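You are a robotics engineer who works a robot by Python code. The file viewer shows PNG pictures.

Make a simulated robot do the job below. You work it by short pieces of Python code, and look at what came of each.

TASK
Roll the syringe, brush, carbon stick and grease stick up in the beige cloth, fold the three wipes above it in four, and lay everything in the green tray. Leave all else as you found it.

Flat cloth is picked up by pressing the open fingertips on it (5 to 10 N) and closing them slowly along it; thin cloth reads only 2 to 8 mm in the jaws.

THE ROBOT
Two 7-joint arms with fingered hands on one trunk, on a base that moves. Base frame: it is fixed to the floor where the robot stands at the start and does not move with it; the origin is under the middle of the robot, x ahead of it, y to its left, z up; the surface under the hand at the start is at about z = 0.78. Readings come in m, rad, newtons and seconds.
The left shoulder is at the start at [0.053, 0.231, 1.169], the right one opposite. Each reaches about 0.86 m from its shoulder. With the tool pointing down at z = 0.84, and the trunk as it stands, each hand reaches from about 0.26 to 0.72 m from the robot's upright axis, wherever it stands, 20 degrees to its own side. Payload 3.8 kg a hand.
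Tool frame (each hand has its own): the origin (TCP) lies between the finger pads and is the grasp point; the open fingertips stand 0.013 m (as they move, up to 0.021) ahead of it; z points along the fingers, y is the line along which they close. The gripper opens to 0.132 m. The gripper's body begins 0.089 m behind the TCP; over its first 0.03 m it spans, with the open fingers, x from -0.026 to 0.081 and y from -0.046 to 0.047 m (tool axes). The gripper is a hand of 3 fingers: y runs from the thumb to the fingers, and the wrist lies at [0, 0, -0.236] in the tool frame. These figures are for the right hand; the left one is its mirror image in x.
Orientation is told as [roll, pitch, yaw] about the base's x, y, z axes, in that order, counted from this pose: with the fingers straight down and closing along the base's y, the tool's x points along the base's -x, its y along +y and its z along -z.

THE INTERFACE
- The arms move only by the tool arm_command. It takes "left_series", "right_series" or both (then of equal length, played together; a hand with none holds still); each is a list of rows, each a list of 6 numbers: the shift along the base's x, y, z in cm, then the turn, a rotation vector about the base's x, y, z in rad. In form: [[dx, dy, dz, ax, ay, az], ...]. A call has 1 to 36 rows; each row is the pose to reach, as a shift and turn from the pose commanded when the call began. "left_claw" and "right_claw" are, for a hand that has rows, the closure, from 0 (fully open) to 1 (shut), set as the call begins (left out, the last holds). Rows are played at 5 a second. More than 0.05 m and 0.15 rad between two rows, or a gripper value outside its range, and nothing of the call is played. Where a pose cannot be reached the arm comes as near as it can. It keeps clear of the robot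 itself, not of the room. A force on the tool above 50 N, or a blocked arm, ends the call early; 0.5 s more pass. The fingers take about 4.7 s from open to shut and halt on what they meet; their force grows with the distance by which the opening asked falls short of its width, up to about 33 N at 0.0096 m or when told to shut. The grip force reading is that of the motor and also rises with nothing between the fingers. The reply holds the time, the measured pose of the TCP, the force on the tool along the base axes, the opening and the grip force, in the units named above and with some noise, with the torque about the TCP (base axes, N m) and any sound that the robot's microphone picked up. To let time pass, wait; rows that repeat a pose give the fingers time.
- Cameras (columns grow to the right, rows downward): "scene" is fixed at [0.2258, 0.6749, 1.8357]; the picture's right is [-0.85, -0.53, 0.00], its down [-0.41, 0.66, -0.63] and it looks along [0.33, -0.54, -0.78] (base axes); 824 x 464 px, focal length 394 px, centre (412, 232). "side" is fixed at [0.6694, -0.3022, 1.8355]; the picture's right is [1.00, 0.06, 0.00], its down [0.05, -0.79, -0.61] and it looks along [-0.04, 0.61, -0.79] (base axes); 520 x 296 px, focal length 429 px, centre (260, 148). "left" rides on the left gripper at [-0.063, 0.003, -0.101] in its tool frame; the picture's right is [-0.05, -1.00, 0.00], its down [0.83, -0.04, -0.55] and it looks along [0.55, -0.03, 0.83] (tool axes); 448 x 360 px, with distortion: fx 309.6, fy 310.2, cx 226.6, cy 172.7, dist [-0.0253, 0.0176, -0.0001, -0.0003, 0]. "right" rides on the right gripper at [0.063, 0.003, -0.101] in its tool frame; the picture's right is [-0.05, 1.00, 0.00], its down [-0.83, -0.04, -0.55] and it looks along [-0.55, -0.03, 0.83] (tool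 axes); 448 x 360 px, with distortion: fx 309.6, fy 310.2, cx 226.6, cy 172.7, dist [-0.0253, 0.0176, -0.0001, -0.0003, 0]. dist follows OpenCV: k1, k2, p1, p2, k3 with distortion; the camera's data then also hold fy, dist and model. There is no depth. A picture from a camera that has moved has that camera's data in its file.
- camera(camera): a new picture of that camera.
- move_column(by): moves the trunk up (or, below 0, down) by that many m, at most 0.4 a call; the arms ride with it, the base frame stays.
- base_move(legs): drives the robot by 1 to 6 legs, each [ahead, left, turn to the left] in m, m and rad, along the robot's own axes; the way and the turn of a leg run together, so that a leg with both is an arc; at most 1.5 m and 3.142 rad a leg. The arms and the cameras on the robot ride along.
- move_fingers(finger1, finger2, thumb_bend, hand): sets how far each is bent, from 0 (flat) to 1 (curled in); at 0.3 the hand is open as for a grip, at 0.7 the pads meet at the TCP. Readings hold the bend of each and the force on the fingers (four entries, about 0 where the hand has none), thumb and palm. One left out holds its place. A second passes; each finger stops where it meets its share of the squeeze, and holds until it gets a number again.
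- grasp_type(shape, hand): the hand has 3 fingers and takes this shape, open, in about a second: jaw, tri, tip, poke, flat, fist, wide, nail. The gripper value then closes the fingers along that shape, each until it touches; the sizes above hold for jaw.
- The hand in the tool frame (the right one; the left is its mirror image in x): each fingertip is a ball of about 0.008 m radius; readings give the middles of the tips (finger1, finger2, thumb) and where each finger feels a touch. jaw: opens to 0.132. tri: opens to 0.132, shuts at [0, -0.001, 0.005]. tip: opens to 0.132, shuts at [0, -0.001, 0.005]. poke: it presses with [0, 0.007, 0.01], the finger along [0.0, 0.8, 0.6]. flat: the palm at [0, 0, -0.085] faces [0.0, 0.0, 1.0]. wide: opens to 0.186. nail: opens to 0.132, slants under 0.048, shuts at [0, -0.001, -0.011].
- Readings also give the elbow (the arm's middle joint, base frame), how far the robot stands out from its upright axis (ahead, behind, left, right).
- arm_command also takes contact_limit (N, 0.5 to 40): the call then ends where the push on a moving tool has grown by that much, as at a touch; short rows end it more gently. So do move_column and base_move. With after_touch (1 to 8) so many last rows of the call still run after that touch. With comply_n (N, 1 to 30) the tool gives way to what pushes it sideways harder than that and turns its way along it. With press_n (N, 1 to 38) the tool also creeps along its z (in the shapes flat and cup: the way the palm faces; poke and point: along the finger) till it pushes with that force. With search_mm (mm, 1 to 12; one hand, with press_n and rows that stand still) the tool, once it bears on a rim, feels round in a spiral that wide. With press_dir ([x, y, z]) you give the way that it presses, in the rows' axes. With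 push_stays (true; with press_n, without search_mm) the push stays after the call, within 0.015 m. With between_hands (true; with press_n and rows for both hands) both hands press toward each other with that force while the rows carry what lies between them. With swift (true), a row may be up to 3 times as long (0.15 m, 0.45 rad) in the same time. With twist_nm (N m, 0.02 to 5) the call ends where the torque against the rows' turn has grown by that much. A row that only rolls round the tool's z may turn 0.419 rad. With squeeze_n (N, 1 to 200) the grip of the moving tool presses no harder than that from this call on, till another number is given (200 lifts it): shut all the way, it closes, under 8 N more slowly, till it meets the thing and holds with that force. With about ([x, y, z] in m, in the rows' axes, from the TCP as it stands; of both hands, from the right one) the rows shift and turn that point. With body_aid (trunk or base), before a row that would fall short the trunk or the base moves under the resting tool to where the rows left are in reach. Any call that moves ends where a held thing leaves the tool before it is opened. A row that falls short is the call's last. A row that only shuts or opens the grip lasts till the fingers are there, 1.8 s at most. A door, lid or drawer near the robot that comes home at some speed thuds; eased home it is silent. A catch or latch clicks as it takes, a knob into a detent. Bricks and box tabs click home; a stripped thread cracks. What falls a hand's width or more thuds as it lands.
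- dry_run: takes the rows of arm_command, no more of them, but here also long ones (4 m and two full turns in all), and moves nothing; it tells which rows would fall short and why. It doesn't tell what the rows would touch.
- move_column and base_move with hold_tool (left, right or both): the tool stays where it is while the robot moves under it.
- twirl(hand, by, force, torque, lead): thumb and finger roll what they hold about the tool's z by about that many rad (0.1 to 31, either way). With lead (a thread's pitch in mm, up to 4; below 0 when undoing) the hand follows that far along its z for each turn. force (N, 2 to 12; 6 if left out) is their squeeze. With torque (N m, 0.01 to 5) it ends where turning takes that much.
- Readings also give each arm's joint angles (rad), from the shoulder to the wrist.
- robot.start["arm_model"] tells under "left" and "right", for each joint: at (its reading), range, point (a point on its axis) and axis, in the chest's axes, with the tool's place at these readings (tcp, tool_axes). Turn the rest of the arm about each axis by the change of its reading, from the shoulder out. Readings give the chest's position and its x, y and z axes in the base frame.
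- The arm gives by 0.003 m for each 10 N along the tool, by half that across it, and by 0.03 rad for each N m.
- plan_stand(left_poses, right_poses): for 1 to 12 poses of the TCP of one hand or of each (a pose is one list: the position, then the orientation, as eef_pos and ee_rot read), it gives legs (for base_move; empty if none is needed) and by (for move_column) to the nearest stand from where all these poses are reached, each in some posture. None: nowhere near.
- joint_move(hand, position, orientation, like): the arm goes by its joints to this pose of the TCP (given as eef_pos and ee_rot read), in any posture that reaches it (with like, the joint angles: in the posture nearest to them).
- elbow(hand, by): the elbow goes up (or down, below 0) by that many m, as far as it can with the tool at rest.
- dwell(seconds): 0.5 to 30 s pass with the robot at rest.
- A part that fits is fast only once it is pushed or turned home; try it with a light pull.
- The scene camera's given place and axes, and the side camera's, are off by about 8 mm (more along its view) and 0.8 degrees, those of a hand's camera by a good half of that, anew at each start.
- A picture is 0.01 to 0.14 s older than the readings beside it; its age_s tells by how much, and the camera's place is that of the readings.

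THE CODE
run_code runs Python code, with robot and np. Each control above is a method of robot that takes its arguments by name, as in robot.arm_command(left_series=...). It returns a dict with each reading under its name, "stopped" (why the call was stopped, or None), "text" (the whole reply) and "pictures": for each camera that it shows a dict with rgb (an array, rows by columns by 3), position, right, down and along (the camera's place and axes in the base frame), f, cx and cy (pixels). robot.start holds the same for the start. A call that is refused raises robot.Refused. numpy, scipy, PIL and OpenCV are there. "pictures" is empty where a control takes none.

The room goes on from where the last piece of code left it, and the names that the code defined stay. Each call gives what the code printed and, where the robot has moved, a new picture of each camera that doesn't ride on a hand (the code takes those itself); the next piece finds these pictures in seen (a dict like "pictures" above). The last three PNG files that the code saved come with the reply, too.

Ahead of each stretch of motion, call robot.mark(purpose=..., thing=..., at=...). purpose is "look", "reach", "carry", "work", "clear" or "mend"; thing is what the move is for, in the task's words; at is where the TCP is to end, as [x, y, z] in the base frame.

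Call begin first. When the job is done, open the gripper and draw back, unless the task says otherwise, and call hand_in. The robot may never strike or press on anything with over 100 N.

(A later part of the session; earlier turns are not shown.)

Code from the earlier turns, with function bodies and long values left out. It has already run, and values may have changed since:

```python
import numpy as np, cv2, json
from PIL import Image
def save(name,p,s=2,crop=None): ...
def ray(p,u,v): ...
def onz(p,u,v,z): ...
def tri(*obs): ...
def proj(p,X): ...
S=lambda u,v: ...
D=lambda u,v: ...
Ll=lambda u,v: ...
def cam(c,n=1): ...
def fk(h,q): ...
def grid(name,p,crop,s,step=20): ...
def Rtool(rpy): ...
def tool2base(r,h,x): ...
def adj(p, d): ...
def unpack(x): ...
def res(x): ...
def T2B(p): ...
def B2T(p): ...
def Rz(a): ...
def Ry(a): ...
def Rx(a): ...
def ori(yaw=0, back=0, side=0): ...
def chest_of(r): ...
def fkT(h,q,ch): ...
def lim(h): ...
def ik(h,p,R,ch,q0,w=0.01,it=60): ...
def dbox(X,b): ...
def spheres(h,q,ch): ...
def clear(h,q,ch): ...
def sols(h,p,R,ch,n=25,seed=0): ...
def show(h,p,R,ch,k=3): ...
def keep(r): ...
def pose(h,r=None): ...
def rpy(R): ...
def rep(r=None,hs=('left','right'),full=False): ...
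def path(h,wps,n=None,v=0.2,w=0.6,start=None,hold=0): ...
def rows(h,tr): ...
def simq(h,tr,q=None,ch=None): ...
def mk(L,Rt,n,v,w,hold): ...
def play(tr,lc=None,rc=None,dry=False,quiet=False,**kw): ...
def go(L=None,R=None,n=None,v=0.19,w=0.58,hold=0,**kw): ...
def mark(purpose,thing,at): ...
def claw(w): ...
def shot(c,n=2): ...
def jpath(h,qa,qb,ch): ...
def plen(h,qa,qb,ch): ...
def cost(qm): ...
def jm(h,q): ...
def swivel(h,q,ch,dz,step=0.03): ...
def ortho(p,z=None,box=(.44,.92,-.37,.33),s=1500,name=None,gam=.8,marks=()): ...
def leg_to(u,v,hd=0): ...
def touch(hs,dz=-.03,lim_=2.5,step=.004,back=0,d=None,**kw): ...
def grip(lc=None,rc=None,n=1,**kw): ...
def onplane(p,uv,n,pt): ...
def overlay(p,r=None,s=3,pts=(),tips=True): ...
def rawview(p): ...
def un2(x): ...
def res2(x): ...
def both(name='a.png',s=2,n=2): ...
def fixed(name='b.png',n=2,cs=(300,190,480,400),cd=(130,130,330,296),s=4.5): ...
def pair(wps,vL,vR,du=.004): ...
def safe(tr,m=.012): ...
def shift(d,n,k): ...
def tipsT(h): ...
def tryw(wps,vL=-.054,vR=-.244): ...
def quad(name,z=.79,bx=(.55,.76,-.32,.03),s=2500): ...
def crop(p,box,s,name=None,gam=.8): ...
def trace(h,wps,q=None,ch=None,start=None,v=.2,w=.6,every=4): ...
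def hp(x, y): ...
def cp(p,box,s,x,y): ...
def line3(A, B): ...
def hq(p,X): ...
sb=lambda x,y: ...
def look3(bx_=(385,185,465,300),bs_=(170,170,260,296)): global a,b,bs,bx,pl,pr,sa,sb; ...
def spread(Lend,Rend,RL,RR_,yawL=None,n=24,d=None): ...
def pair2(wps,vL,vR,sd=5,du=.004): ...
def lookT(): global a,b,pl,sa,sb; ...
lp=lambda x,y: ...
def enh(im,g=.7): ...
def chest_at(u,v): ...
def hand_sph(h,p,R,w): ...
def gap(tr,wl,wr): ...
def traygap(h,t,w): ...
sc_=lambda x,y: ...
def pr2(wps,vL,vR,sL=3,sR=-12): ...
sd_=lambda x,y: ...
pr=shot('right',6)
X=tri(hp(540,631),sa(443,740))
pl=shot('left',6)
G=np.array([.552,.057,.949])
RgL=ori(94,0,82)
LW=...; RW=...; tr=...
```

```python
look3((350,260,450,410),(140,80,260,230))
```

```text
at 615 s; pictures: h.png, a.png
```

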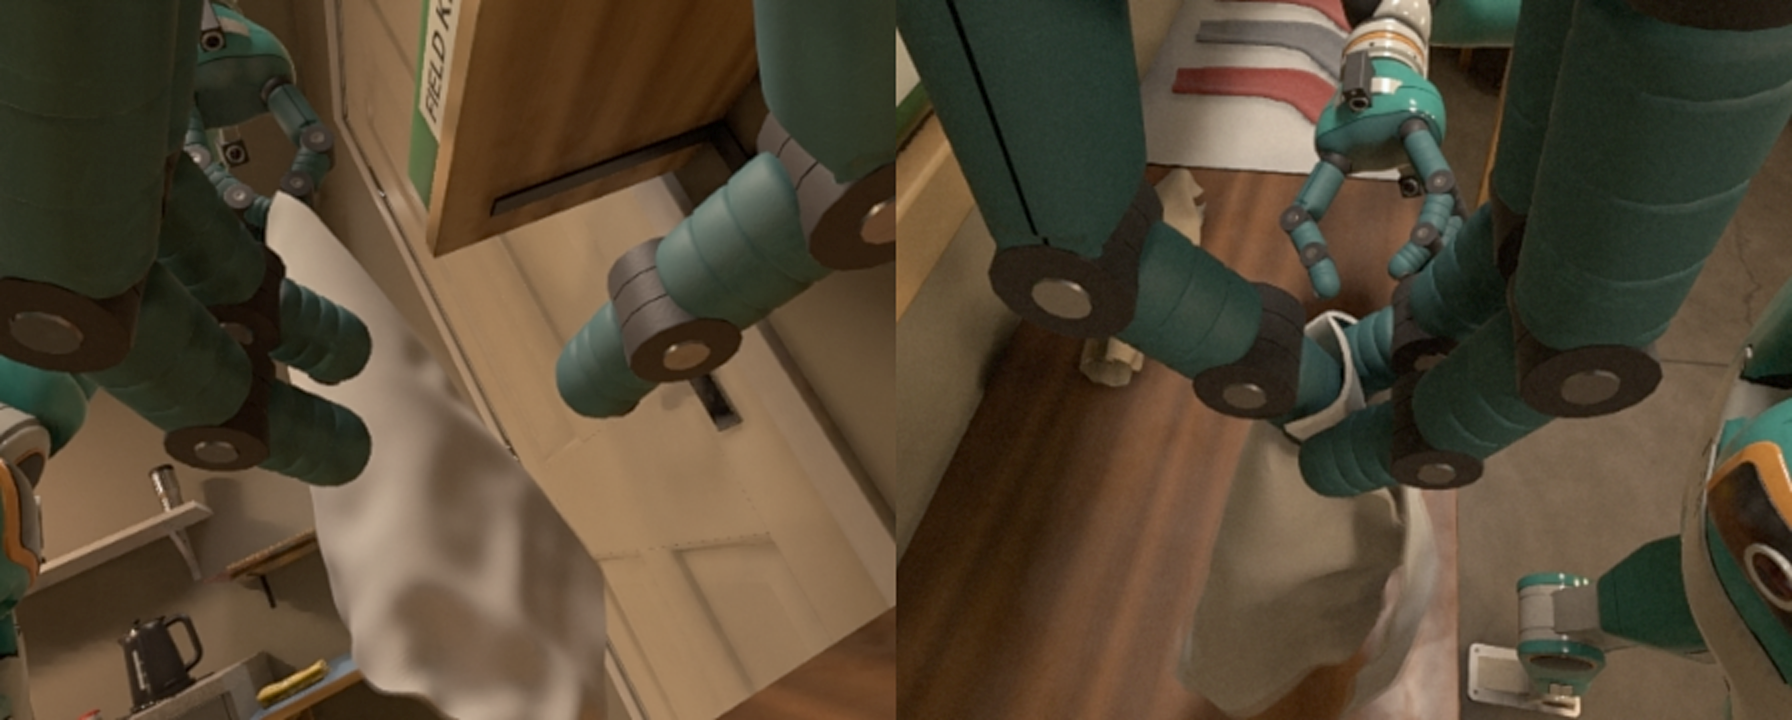

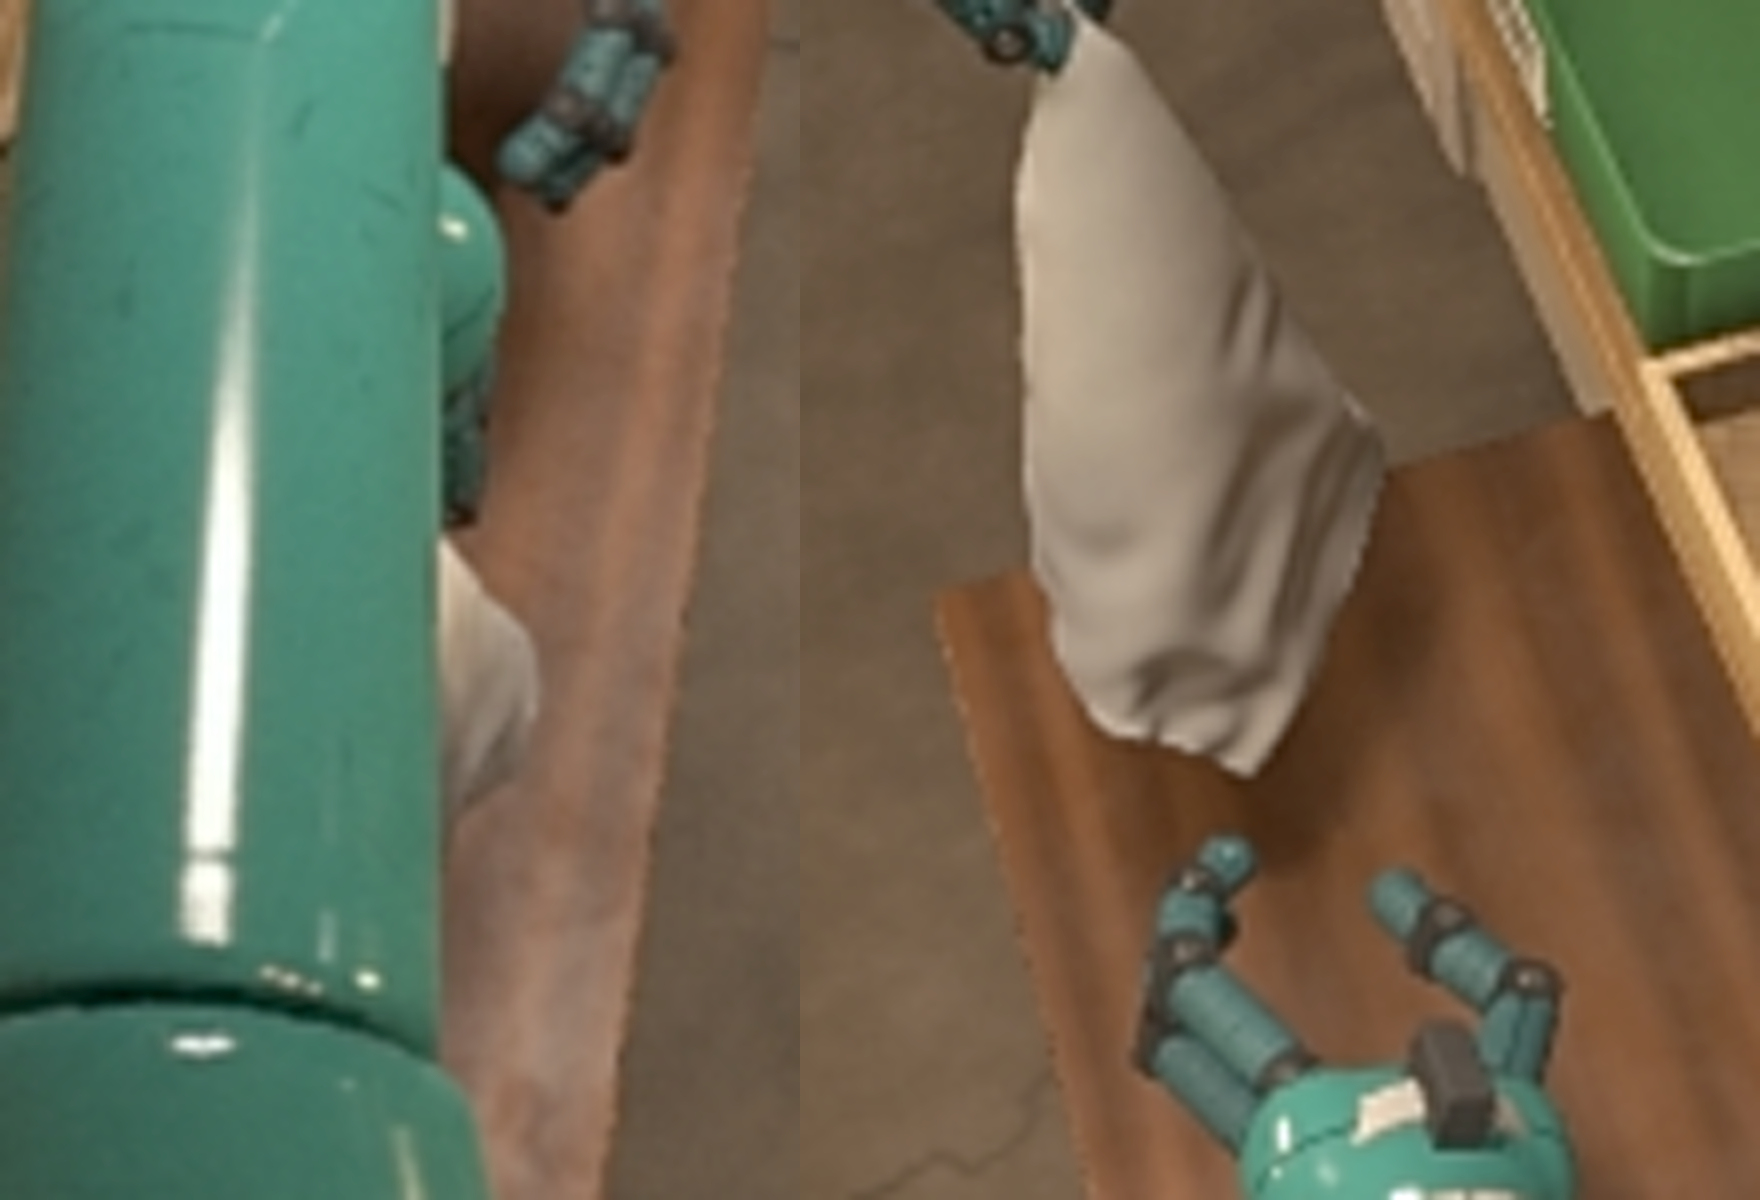

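```python
pl=shot('left',6);Image.fromarray(enh(crop(pl,(160,0,330,170),6),.6)[::-1,::-1]).save('d.png')
print(tri(hp(515,458),sb(1362,415)),tri(hp(603,580),sb(1383,445)),tri(hp(603,580),hp(1180,655),sb(1383,445)))
for px in[(1180,655),(1230,712),(1310,668),(1365,655),(1400,560),(1440,620),(1385,712)]:
    o,d=ray(*hp(*px));P0=pose('left')[0]
    # points on the ray at 0.22 and 0.245 from the grip
    ss=np.linspace(.1,.5,400);D_=np.linalg.norm(o+ss[:,None]*d-P0,axis=1)
    print(px,[np.round(o+d*ss[np.argmin(abs(D_-L_))],3) for L_ in(.19,.215,.24)])
```

```text
(array([0.6209, 0.1814, 0.9701]), [0.004804531367303636, 0.004804531367303559]) (array([0.6415, 0.2248, 0.8957]), [0.00216856417954222, 0.0021685641795421455]) (array([0.6405, 0.2169, 0.9   ]), [0.003433410926012753, 0.0033614437169383134, 0.004654375706152929])
(1180, 655) [array([0.624, 0.226, 0.973]), array([0.63 , 0.222, 0.948]), array([0.637, 0.218, 0.923])]
(1230, 712) [array([0.599, 0.245, 0.968]), array([0.604, 0.242, 0.943]), array([0.608, 0.239, 0.917])]
(1310, 668) [array([0.569, 0.224, 0.962]), array([0.571, 0.219, 0.936]), array([0.572, 0.215, 0.911])]
(1365, 655) [array([0.546, 0.216, 0.961]), array([0.545, 0.211, 0.936]), array([0.545, 0.206, 0.911])]
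(1400, 560) [array([0.533, 0.173, 0.965]), array([0.531, 0.165, 0.941]), array([0.529, 0.157, 0.917])]
(1440, 620) [array([0.514, 0.199, 0.966]), array([0.51 , 0.193, 0.941]), array([0.507, 0.186, 0.917])]
(1385, 712) [array([0.536, 0.238, 0.965]), array([0.535, 0.235, 0.939]), array([0.533, 0.231, 0.913])]
at 615 s; pictures: d.png
```

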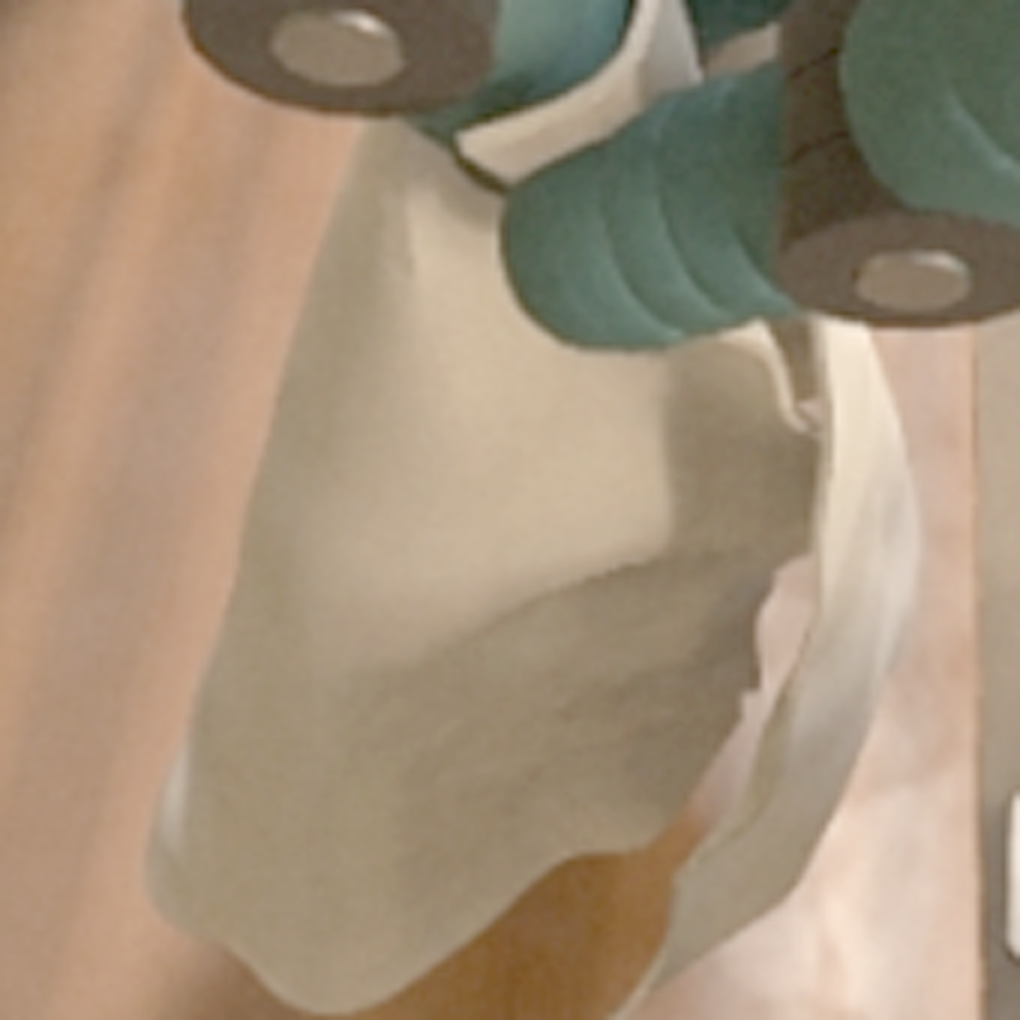

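```python
tr=mk([([.56,.205,1.16],ori(192,0,2))],[([.56,.065,.975],ori(74,0,-75))],16,.19,.58,0);print(gap(tr,0,.036),traygap('left',tr['left'],0))
if safe(tr):
    mark('reach','white wipe',[.56,.15,.96]);play(tr)
```

```text
(np.float64(0.186), 15) 0.053
  sim left 16 (array([ 2.93,  0.98, -1.97,  1.91,  2.52, -1.34, -0.18]), array([0.43, 0.48, 1.43]), (0.069, 'tray'), np.float64(0.0002))
  sim right 16 (array([ 0.44,  1.04, -0.17,  2.25,  2.08, -0.94, -2.25]), array([ 0.34, -0.35,  0.96]), (0.093, 'shelf'), np.float64(0.0001))
t 619.0 stopped None 
  left [0.56   0.2052 1.1601] z [ 0.   -0.04 -1.  ] y [ 0.21 -0.98  0.03] F [ 2.7 -1.8  0.4] w 0.0 gf 20.4 ff [0.0, 0.0, 0.0, 0.0, 0.0, 0.0] 
     q [ 2.62  1.03 -1.57  1.92  2.34 -1.52  0.02] elb [0.48 0.5  1.38] (0.072, 'tray')
  right [0.5599 0.0652 0.9756] z [ 0.    0.97 -0.26] y [-0.96  0.07  0.27] F [ 3.5 -0.2 -2.1] w 0.0368 gf 0.1 ff [0.1, 0.0, 0.0, 0.1, 0.0, 0.0] 
     q [ 0.44  1.04 -0.17  2.25  2.08 -0.94 -2.25] elb [ 0.34 -0.35  0.96] (0.095, 'shelf')
  >> left joints allow a turn about the tool's z of: [3.316, -3.142] | right joints allow a turn about the tool's z of: [5.934, -0.873]
at 619 s; pictures: scene, side
```

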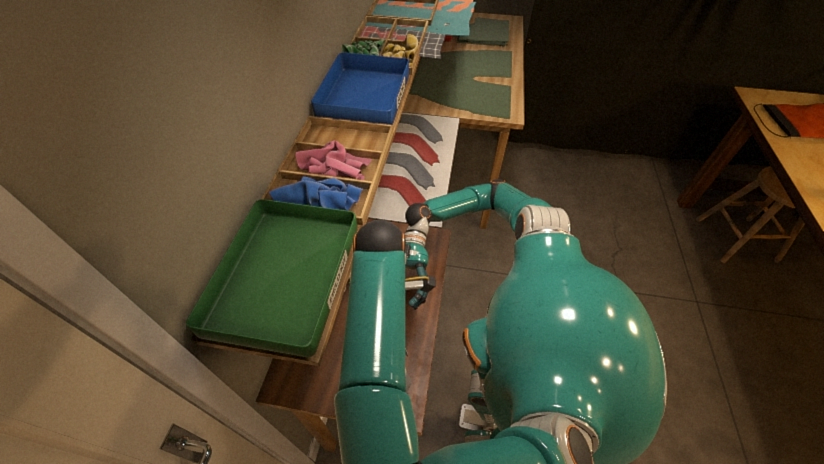

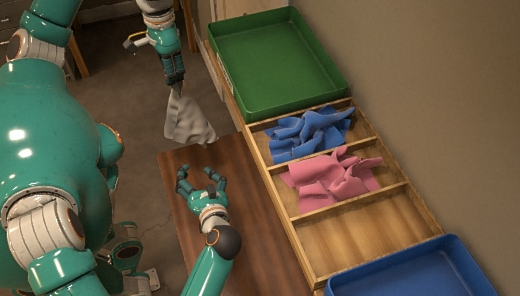

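```python
look3((350,260,450,410),(140,70,260,220))
```

```text
at 622 s; pictures: h.png, a.png
```

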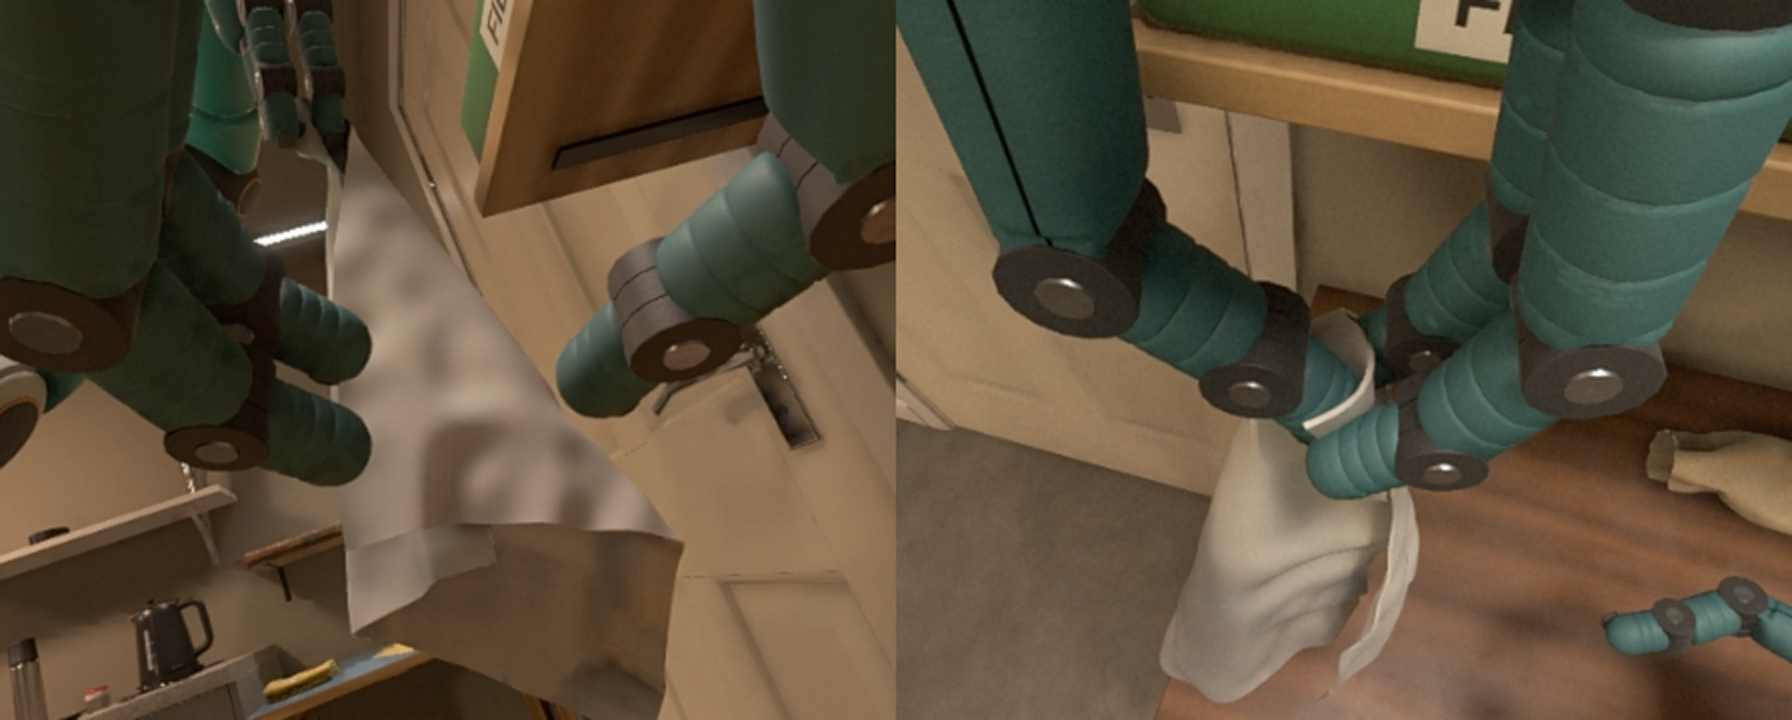

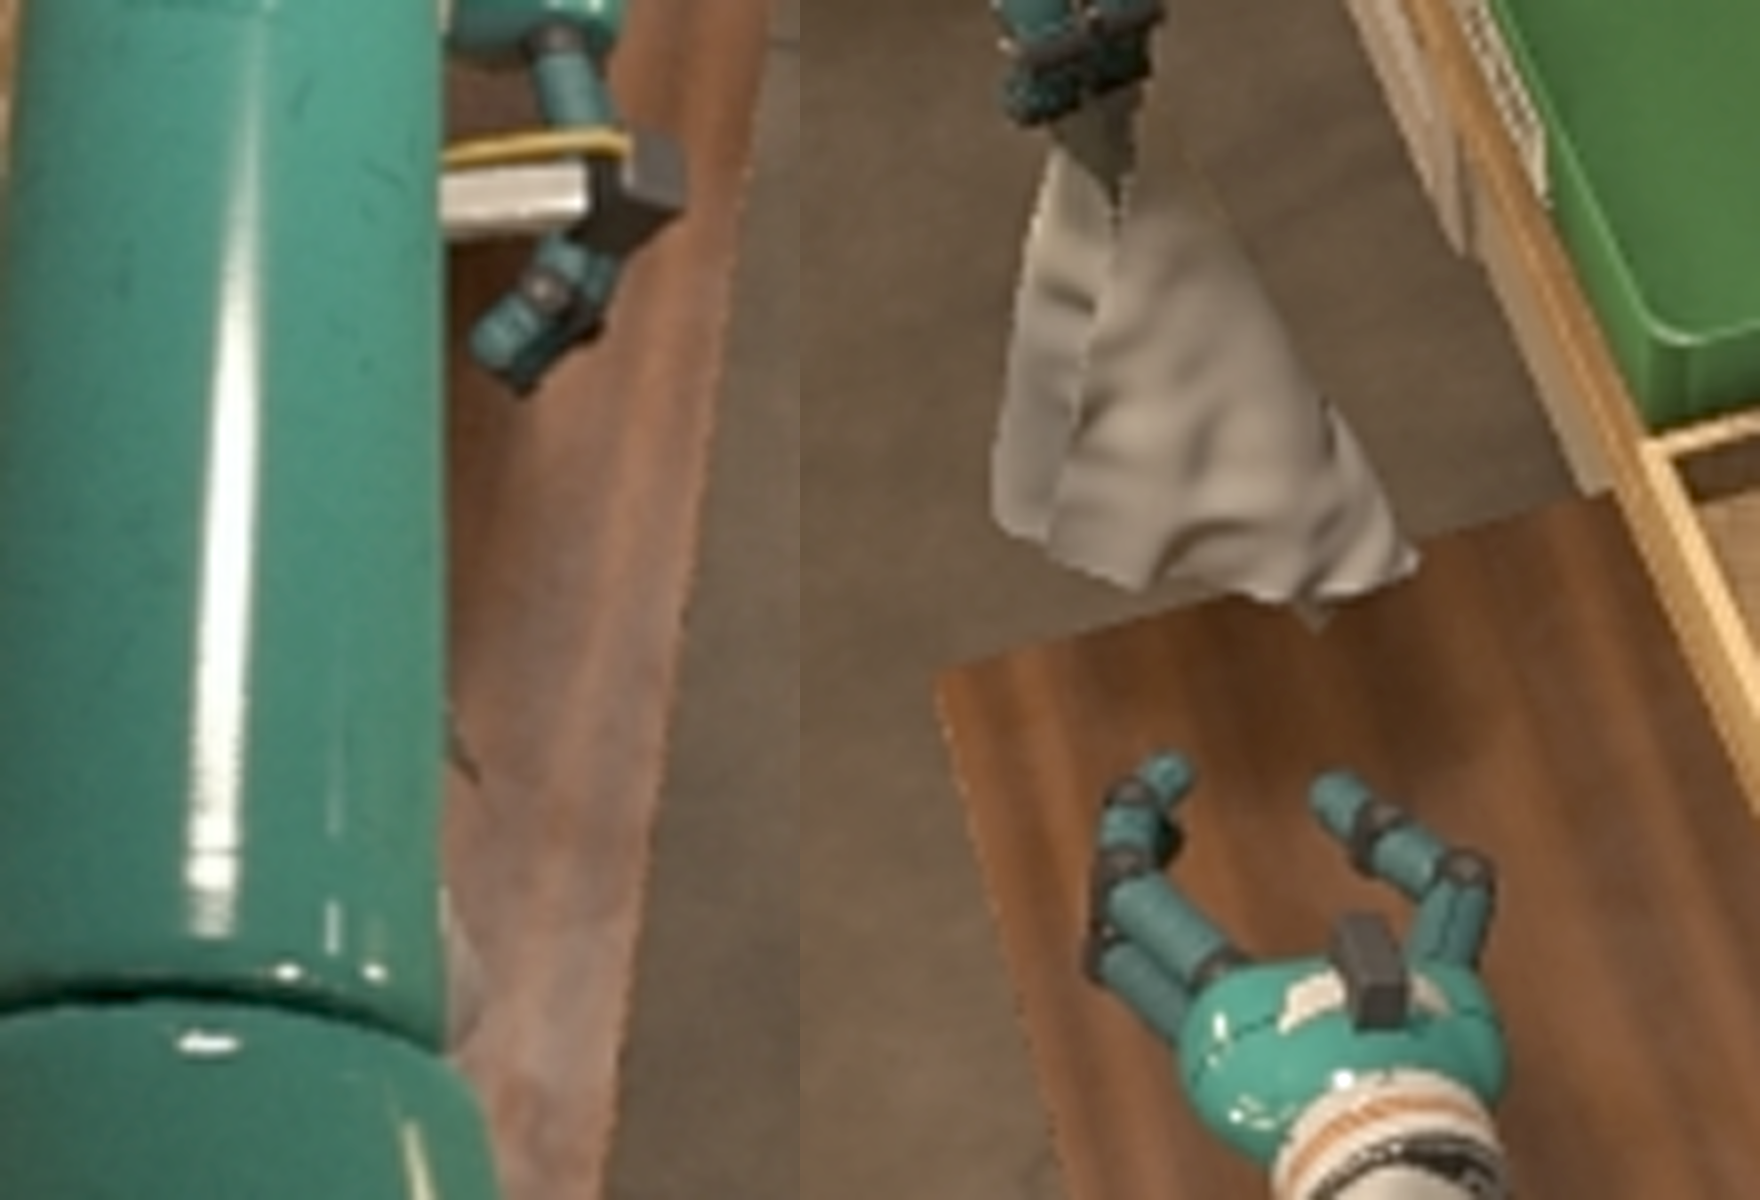

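```python
C2=tri(hp(345,550),hp(1322,698),sb(1047,545));print('C2',C2,tri(hp(345,550),sa(478,780)))
E=tri(hp(424,529),hp(1385,645),sb(1143,590));print('lower edge',E)
print('inner fold',tri(hp(352,634),hp(1215,701),sb(1000,525)),'C3',tri(hp(495,561),hp(1370,590)))
```

```text
C2 (array([0.5241, 0.1975, 0.9623]), [0.001990817110876397, 0.0023623126995033013, 0.002349515939342026]) (array([0.5222, 0.1984, 0.9607]), [0.000652659242131147, 0.0006526592421312802])
lower edge (array([0.552 , 0.1744, 0.9579]), [0.0008822099936921197, 0.003032507970160694, 0.002950148921597224])
inner fold (array([0.513 , 0.245 , 0.9284]), [0.0010660249987728104, 0.0009160691137057762, 0.0017478759520033731]) C3 (array([0.5781, 0.1868, 0.9395]), [0.00395261962530297, 0.003952619625302831])
at 622 s; pictures: none, as the robot has not moved
```

```python
tr=mk([([.555,.205,1.16],ori(284,0,2))],[([.57,.10,.995],ori(78,0,-76))],15,.19,.58,0);print(gap(tr,0,.036),traygap('left',tr['left'],0))
if safe(tr):
    mark('reach','white wipe',[.574,.18,.98]);play(tr)
```

```text
(np.float64(0.154), 14) 0.055
  sim left 15 (array([ 2.9 ,  1.  , -1.92,  1.93,  2.51, -1.36,  1.46]), array([0.44, 0.49, 1.43]), (0.073, 'tray'), np.float64(0.0002))
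  sim right 15 (array([ 0.58,  0.99, -0.26,  2.26,  1.99, -0.88, -2.19]), array([ 0.38, -0.34,  0.96]), (0.077, 'shelf'), np.float64(0.0))
t 625.7 stopped None 
  left [0.5553 0.2049 1.1601] z [-0.01 -0.04 -1.  ] y [ 0.97  0.24 -0.02] F [-0.2 -0.1  0.2] w 0.0 gf 19.9 ff [0.1, 0.0, 0.0, 0.0, 0.1, 0.0] 
     q [ 2.62  1.04 -1.55  1.92  2.35 -1.52  1.64] elb [0.48 0.5  1.38] (0.076, 'tray')
  right [0.5707 0.099  0.9941] z [ 0.    0.97 -0.24] y [-0.98  0.05  0.2 ] F [ 3.6 -0.1 -1.9] w 0.0368 gf 0.1 ff [0.0, 0.1, 0.0, 0.0, 0.0, 0.0] 
     q [ 0.58  0.99 -0.25  2.26  1.99 -0.89 -2.18] elb [ 0.38 -0.34  0.96] (0.077, 'shelf')
  >> left joints allow a turn about the tool's z of: [4.887, -1.571] | right joints allow a turn about the tool's z of: [5.934, -0.873]
at 626 s; pictures: scene, side
```

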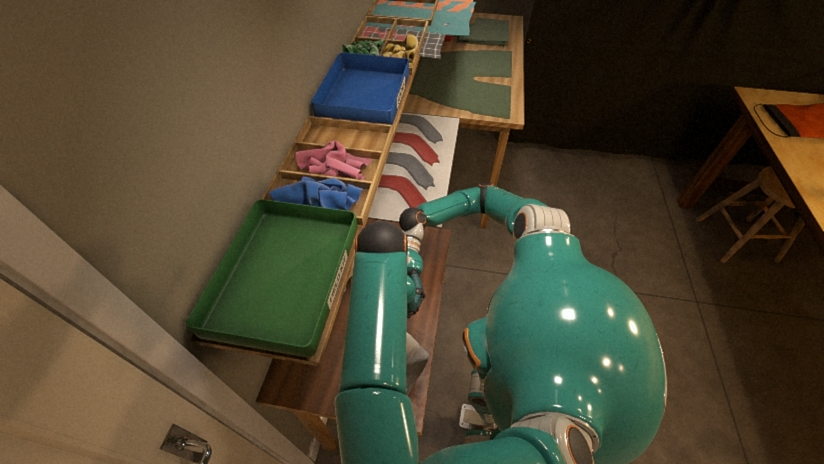

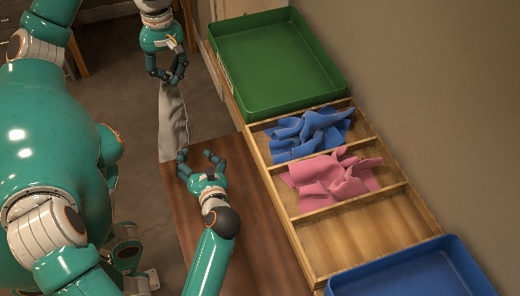

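```python
look3((350,260,450,410),(140,70,260,220))
```

```text
at 627 s; pictures: h.png, a.png
```

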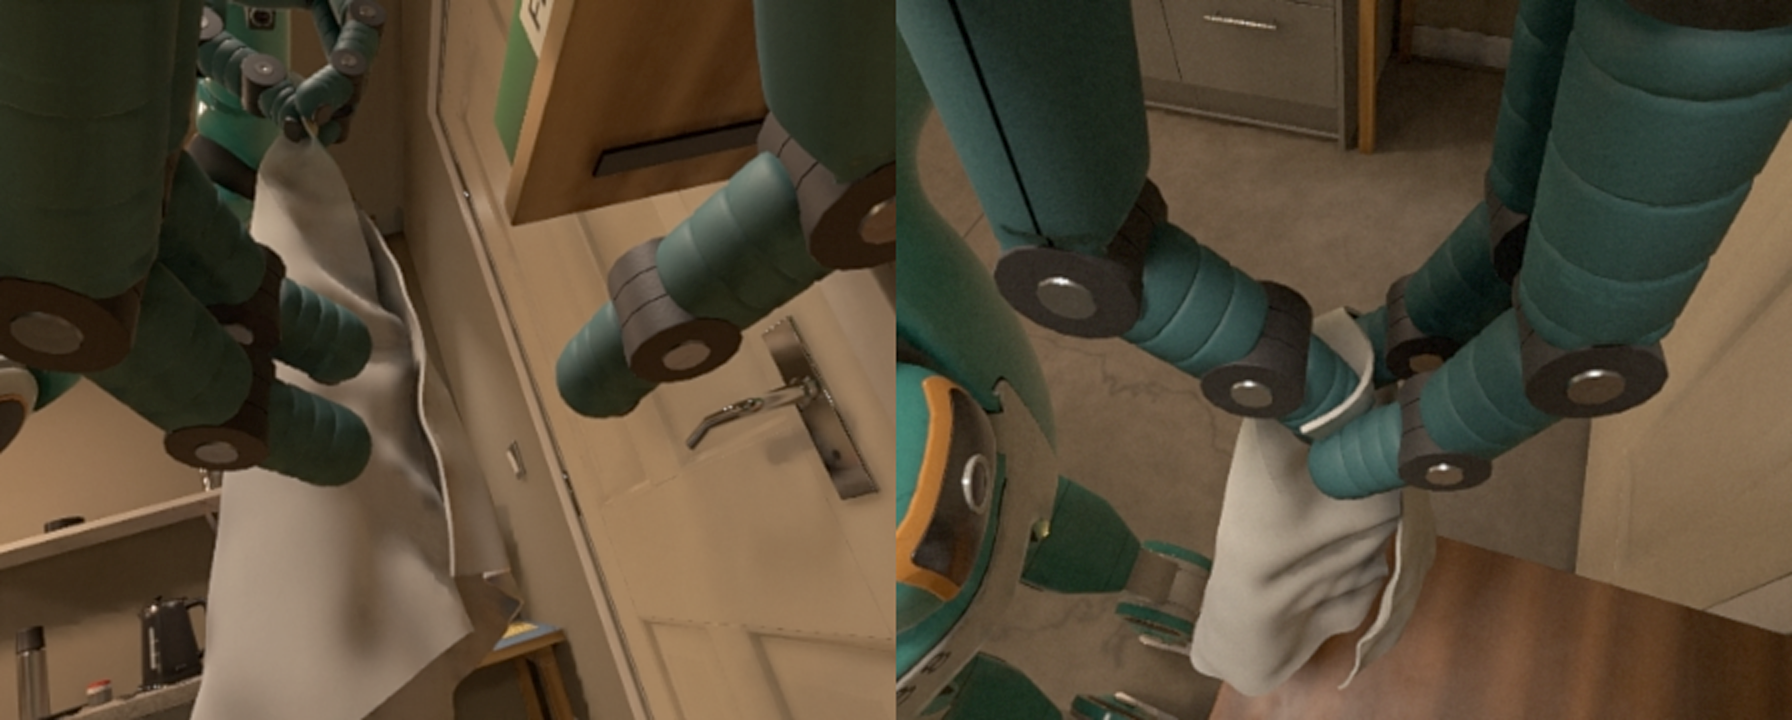

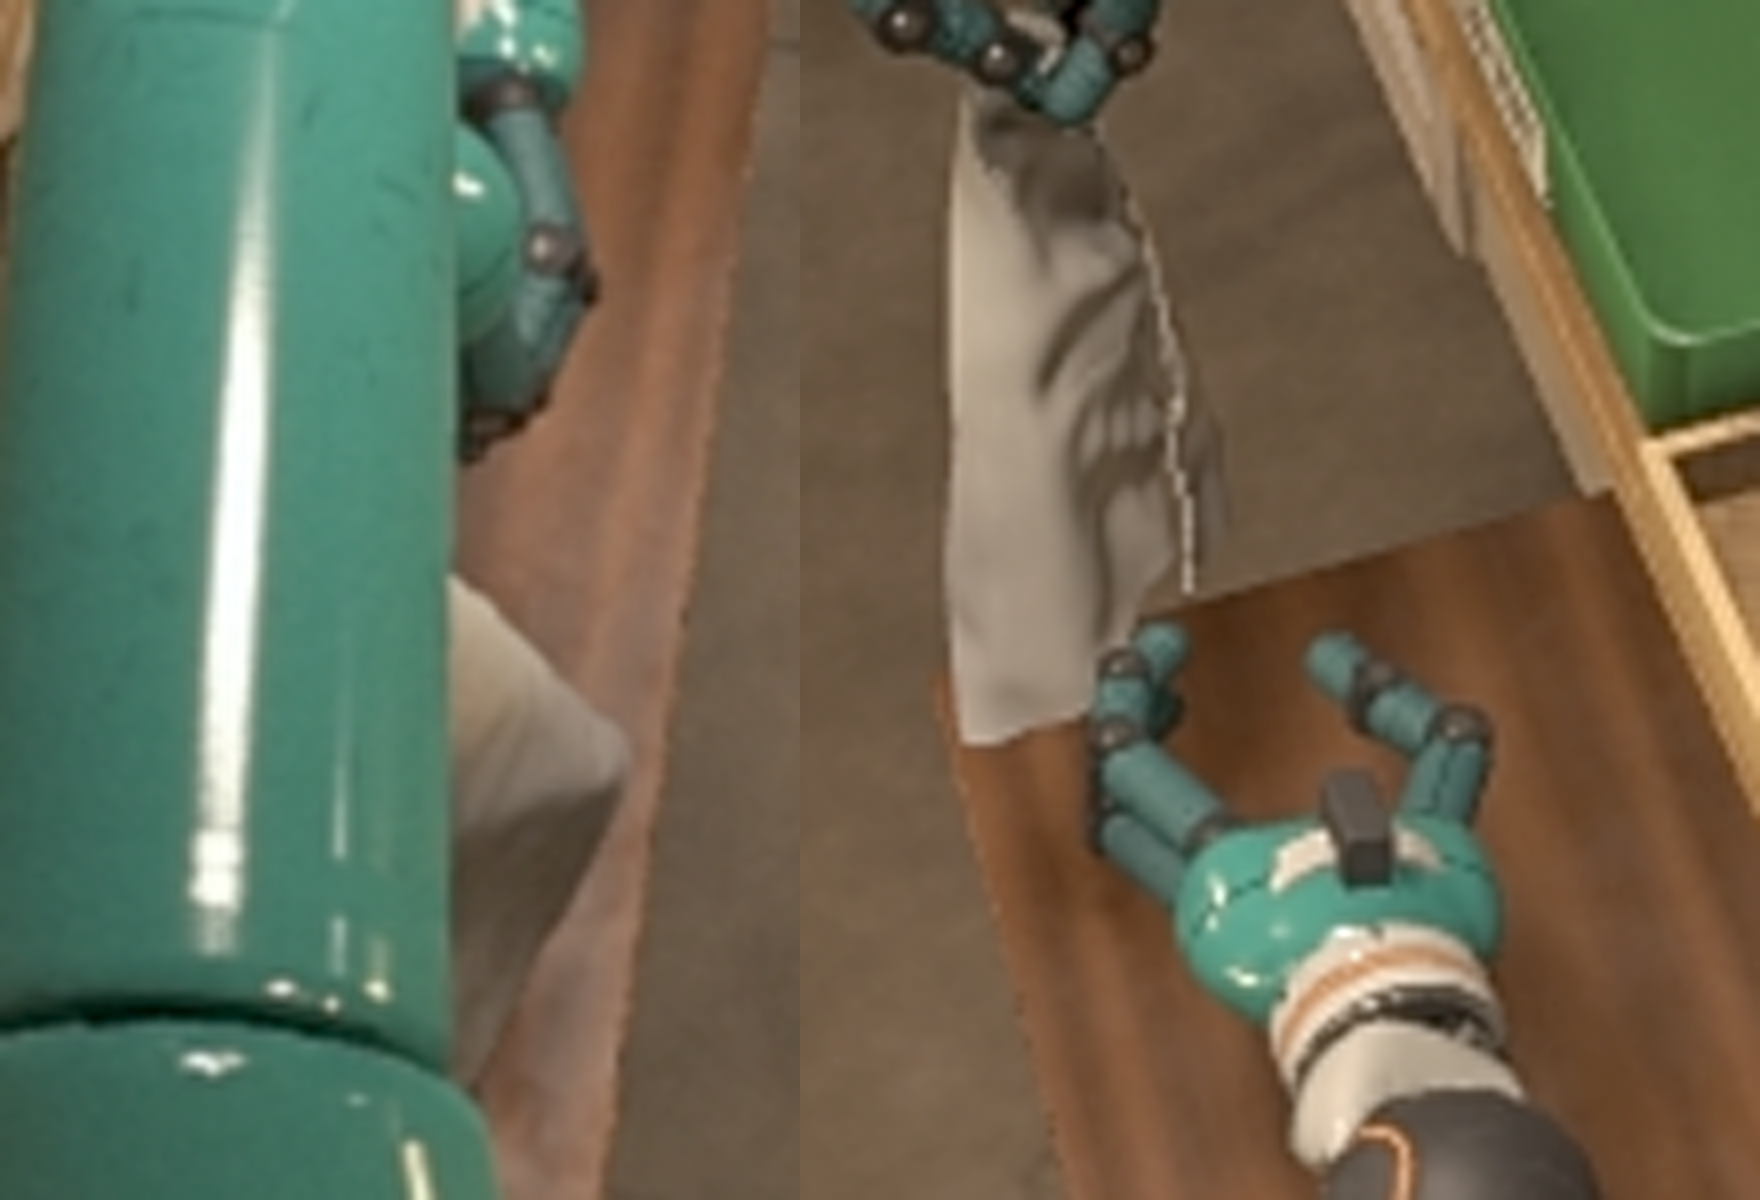

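```python
C2=tri(hp(452,576),hp(1343,688),sb(1188,592));print('C2',C2)
print('lower edge',tri(hp(506,571),hp(1392,640),sb(1222,535)))
o1,d1=ray(*sb(1188,592));o2,d2=ray(*sb(1172,440));n=np.cross(d1,d2)
print('edge',tri(hp(441,490),hp(1362,650)),tri(hp(419,400),hp(1392,595)))
print('inner',tri(hp(472,631),hp(1357,628)),tri(hp(365,716),hp(1290,672)),tri(hp(195,718),hp(1255,695),sb(975,742)))
pl=shot('left',6);Image.fromarray(enh(crop(pl,(160,0,310,130),7),.8)[::-1,::-1]).save('d.png')
```

```text
C2 (array([0.5639, 0.1684, 0.9599]), [0.0003558995155848412, 0.0014430651616429563, 0.001400783225537063])
lower edge (array([0.5813, 0.1932, 0.9561]), [0.002277760588216586, 0.0018480917422877034, 0.002808918478582129])
edge (array([0.5692, 0.1829, 0.9862]), [0.000518945832040645, 0.0005189458320404976]) (array([0.5737, 0.2006, 1.022 ]), [0.002417927706870661, 0.0024179277068707636])
inner (array([0.5658, 0.1972, 0.9427]), [0.0022441600499725867, 0.002244160049972516]) (array([0.5348, 0.1696, 0.932 ]), [0.0024525744426693408, 0.0024525744426693212]) (array([0.502 , 0.1511, 0.9402]), [0.007802306695664031, 0.023675415881159543, 0.017626797079066128])
at 627 s; pictures: d.png
```

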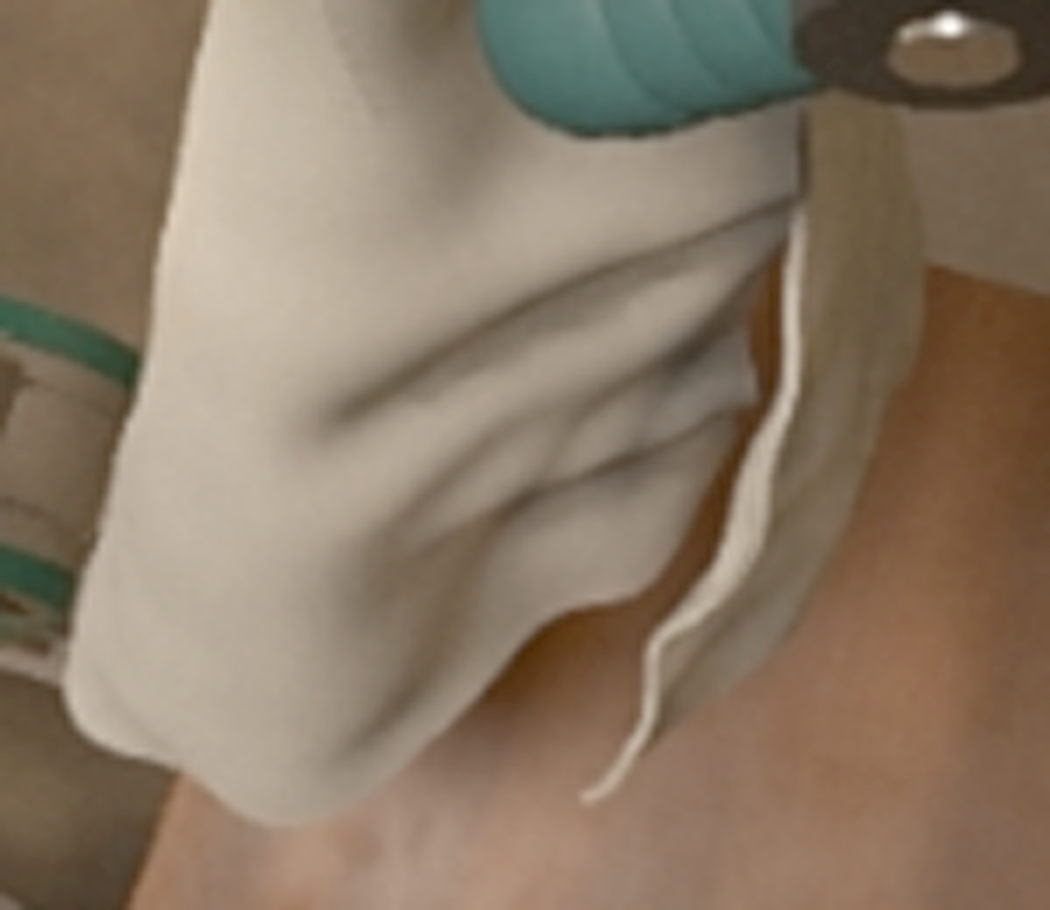

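```python
Rg=Rz(-18)@ori(80,0,-81);G=np.array([.580,.185,.969])
tr=mk(None,[(G-.05*Rg[:,2],Rg),(G,Rg)],8,.19,.58,0);print(gap(tr,0,.03))
if safe(tr):
    mark('reach','white wipe',G);play(tr,rc=claw(.028))
    look3((350,260,450,410),(140,70,260,220))
```

```text
(np.float64(0.146), 7)
  sim right 8 (array([ 0.55,  0.73, -0.52,  2.41,  1.05, -0.63, -1.58]), array([ 0.37, -0.28,  0.89]), (0.089, 'table'), np.float64(0.0001))
t 629.0 stopped None 
  right [0.5796 0.1858 0.9697] z [ 0.3   0.94 -0.15] y [-0.93  0.32  0.17] F [ 3.5  0.5 -2.9] w 0.0281 gf 0.2 ff [0.1, 0.0, 0.0, 0.0, 0.0, 0.1] 
     q [ 0.56  0.73 -0.52  2.41  1.06 -0.63 -1.59] elb [ 0.37 -0.28  0.89] (0.087, 'table')
  >> right joints allow a turn about the tool's z of: [3.84, -4.189]
at 631 s; pictures: scene, side, h.png, a.png
```

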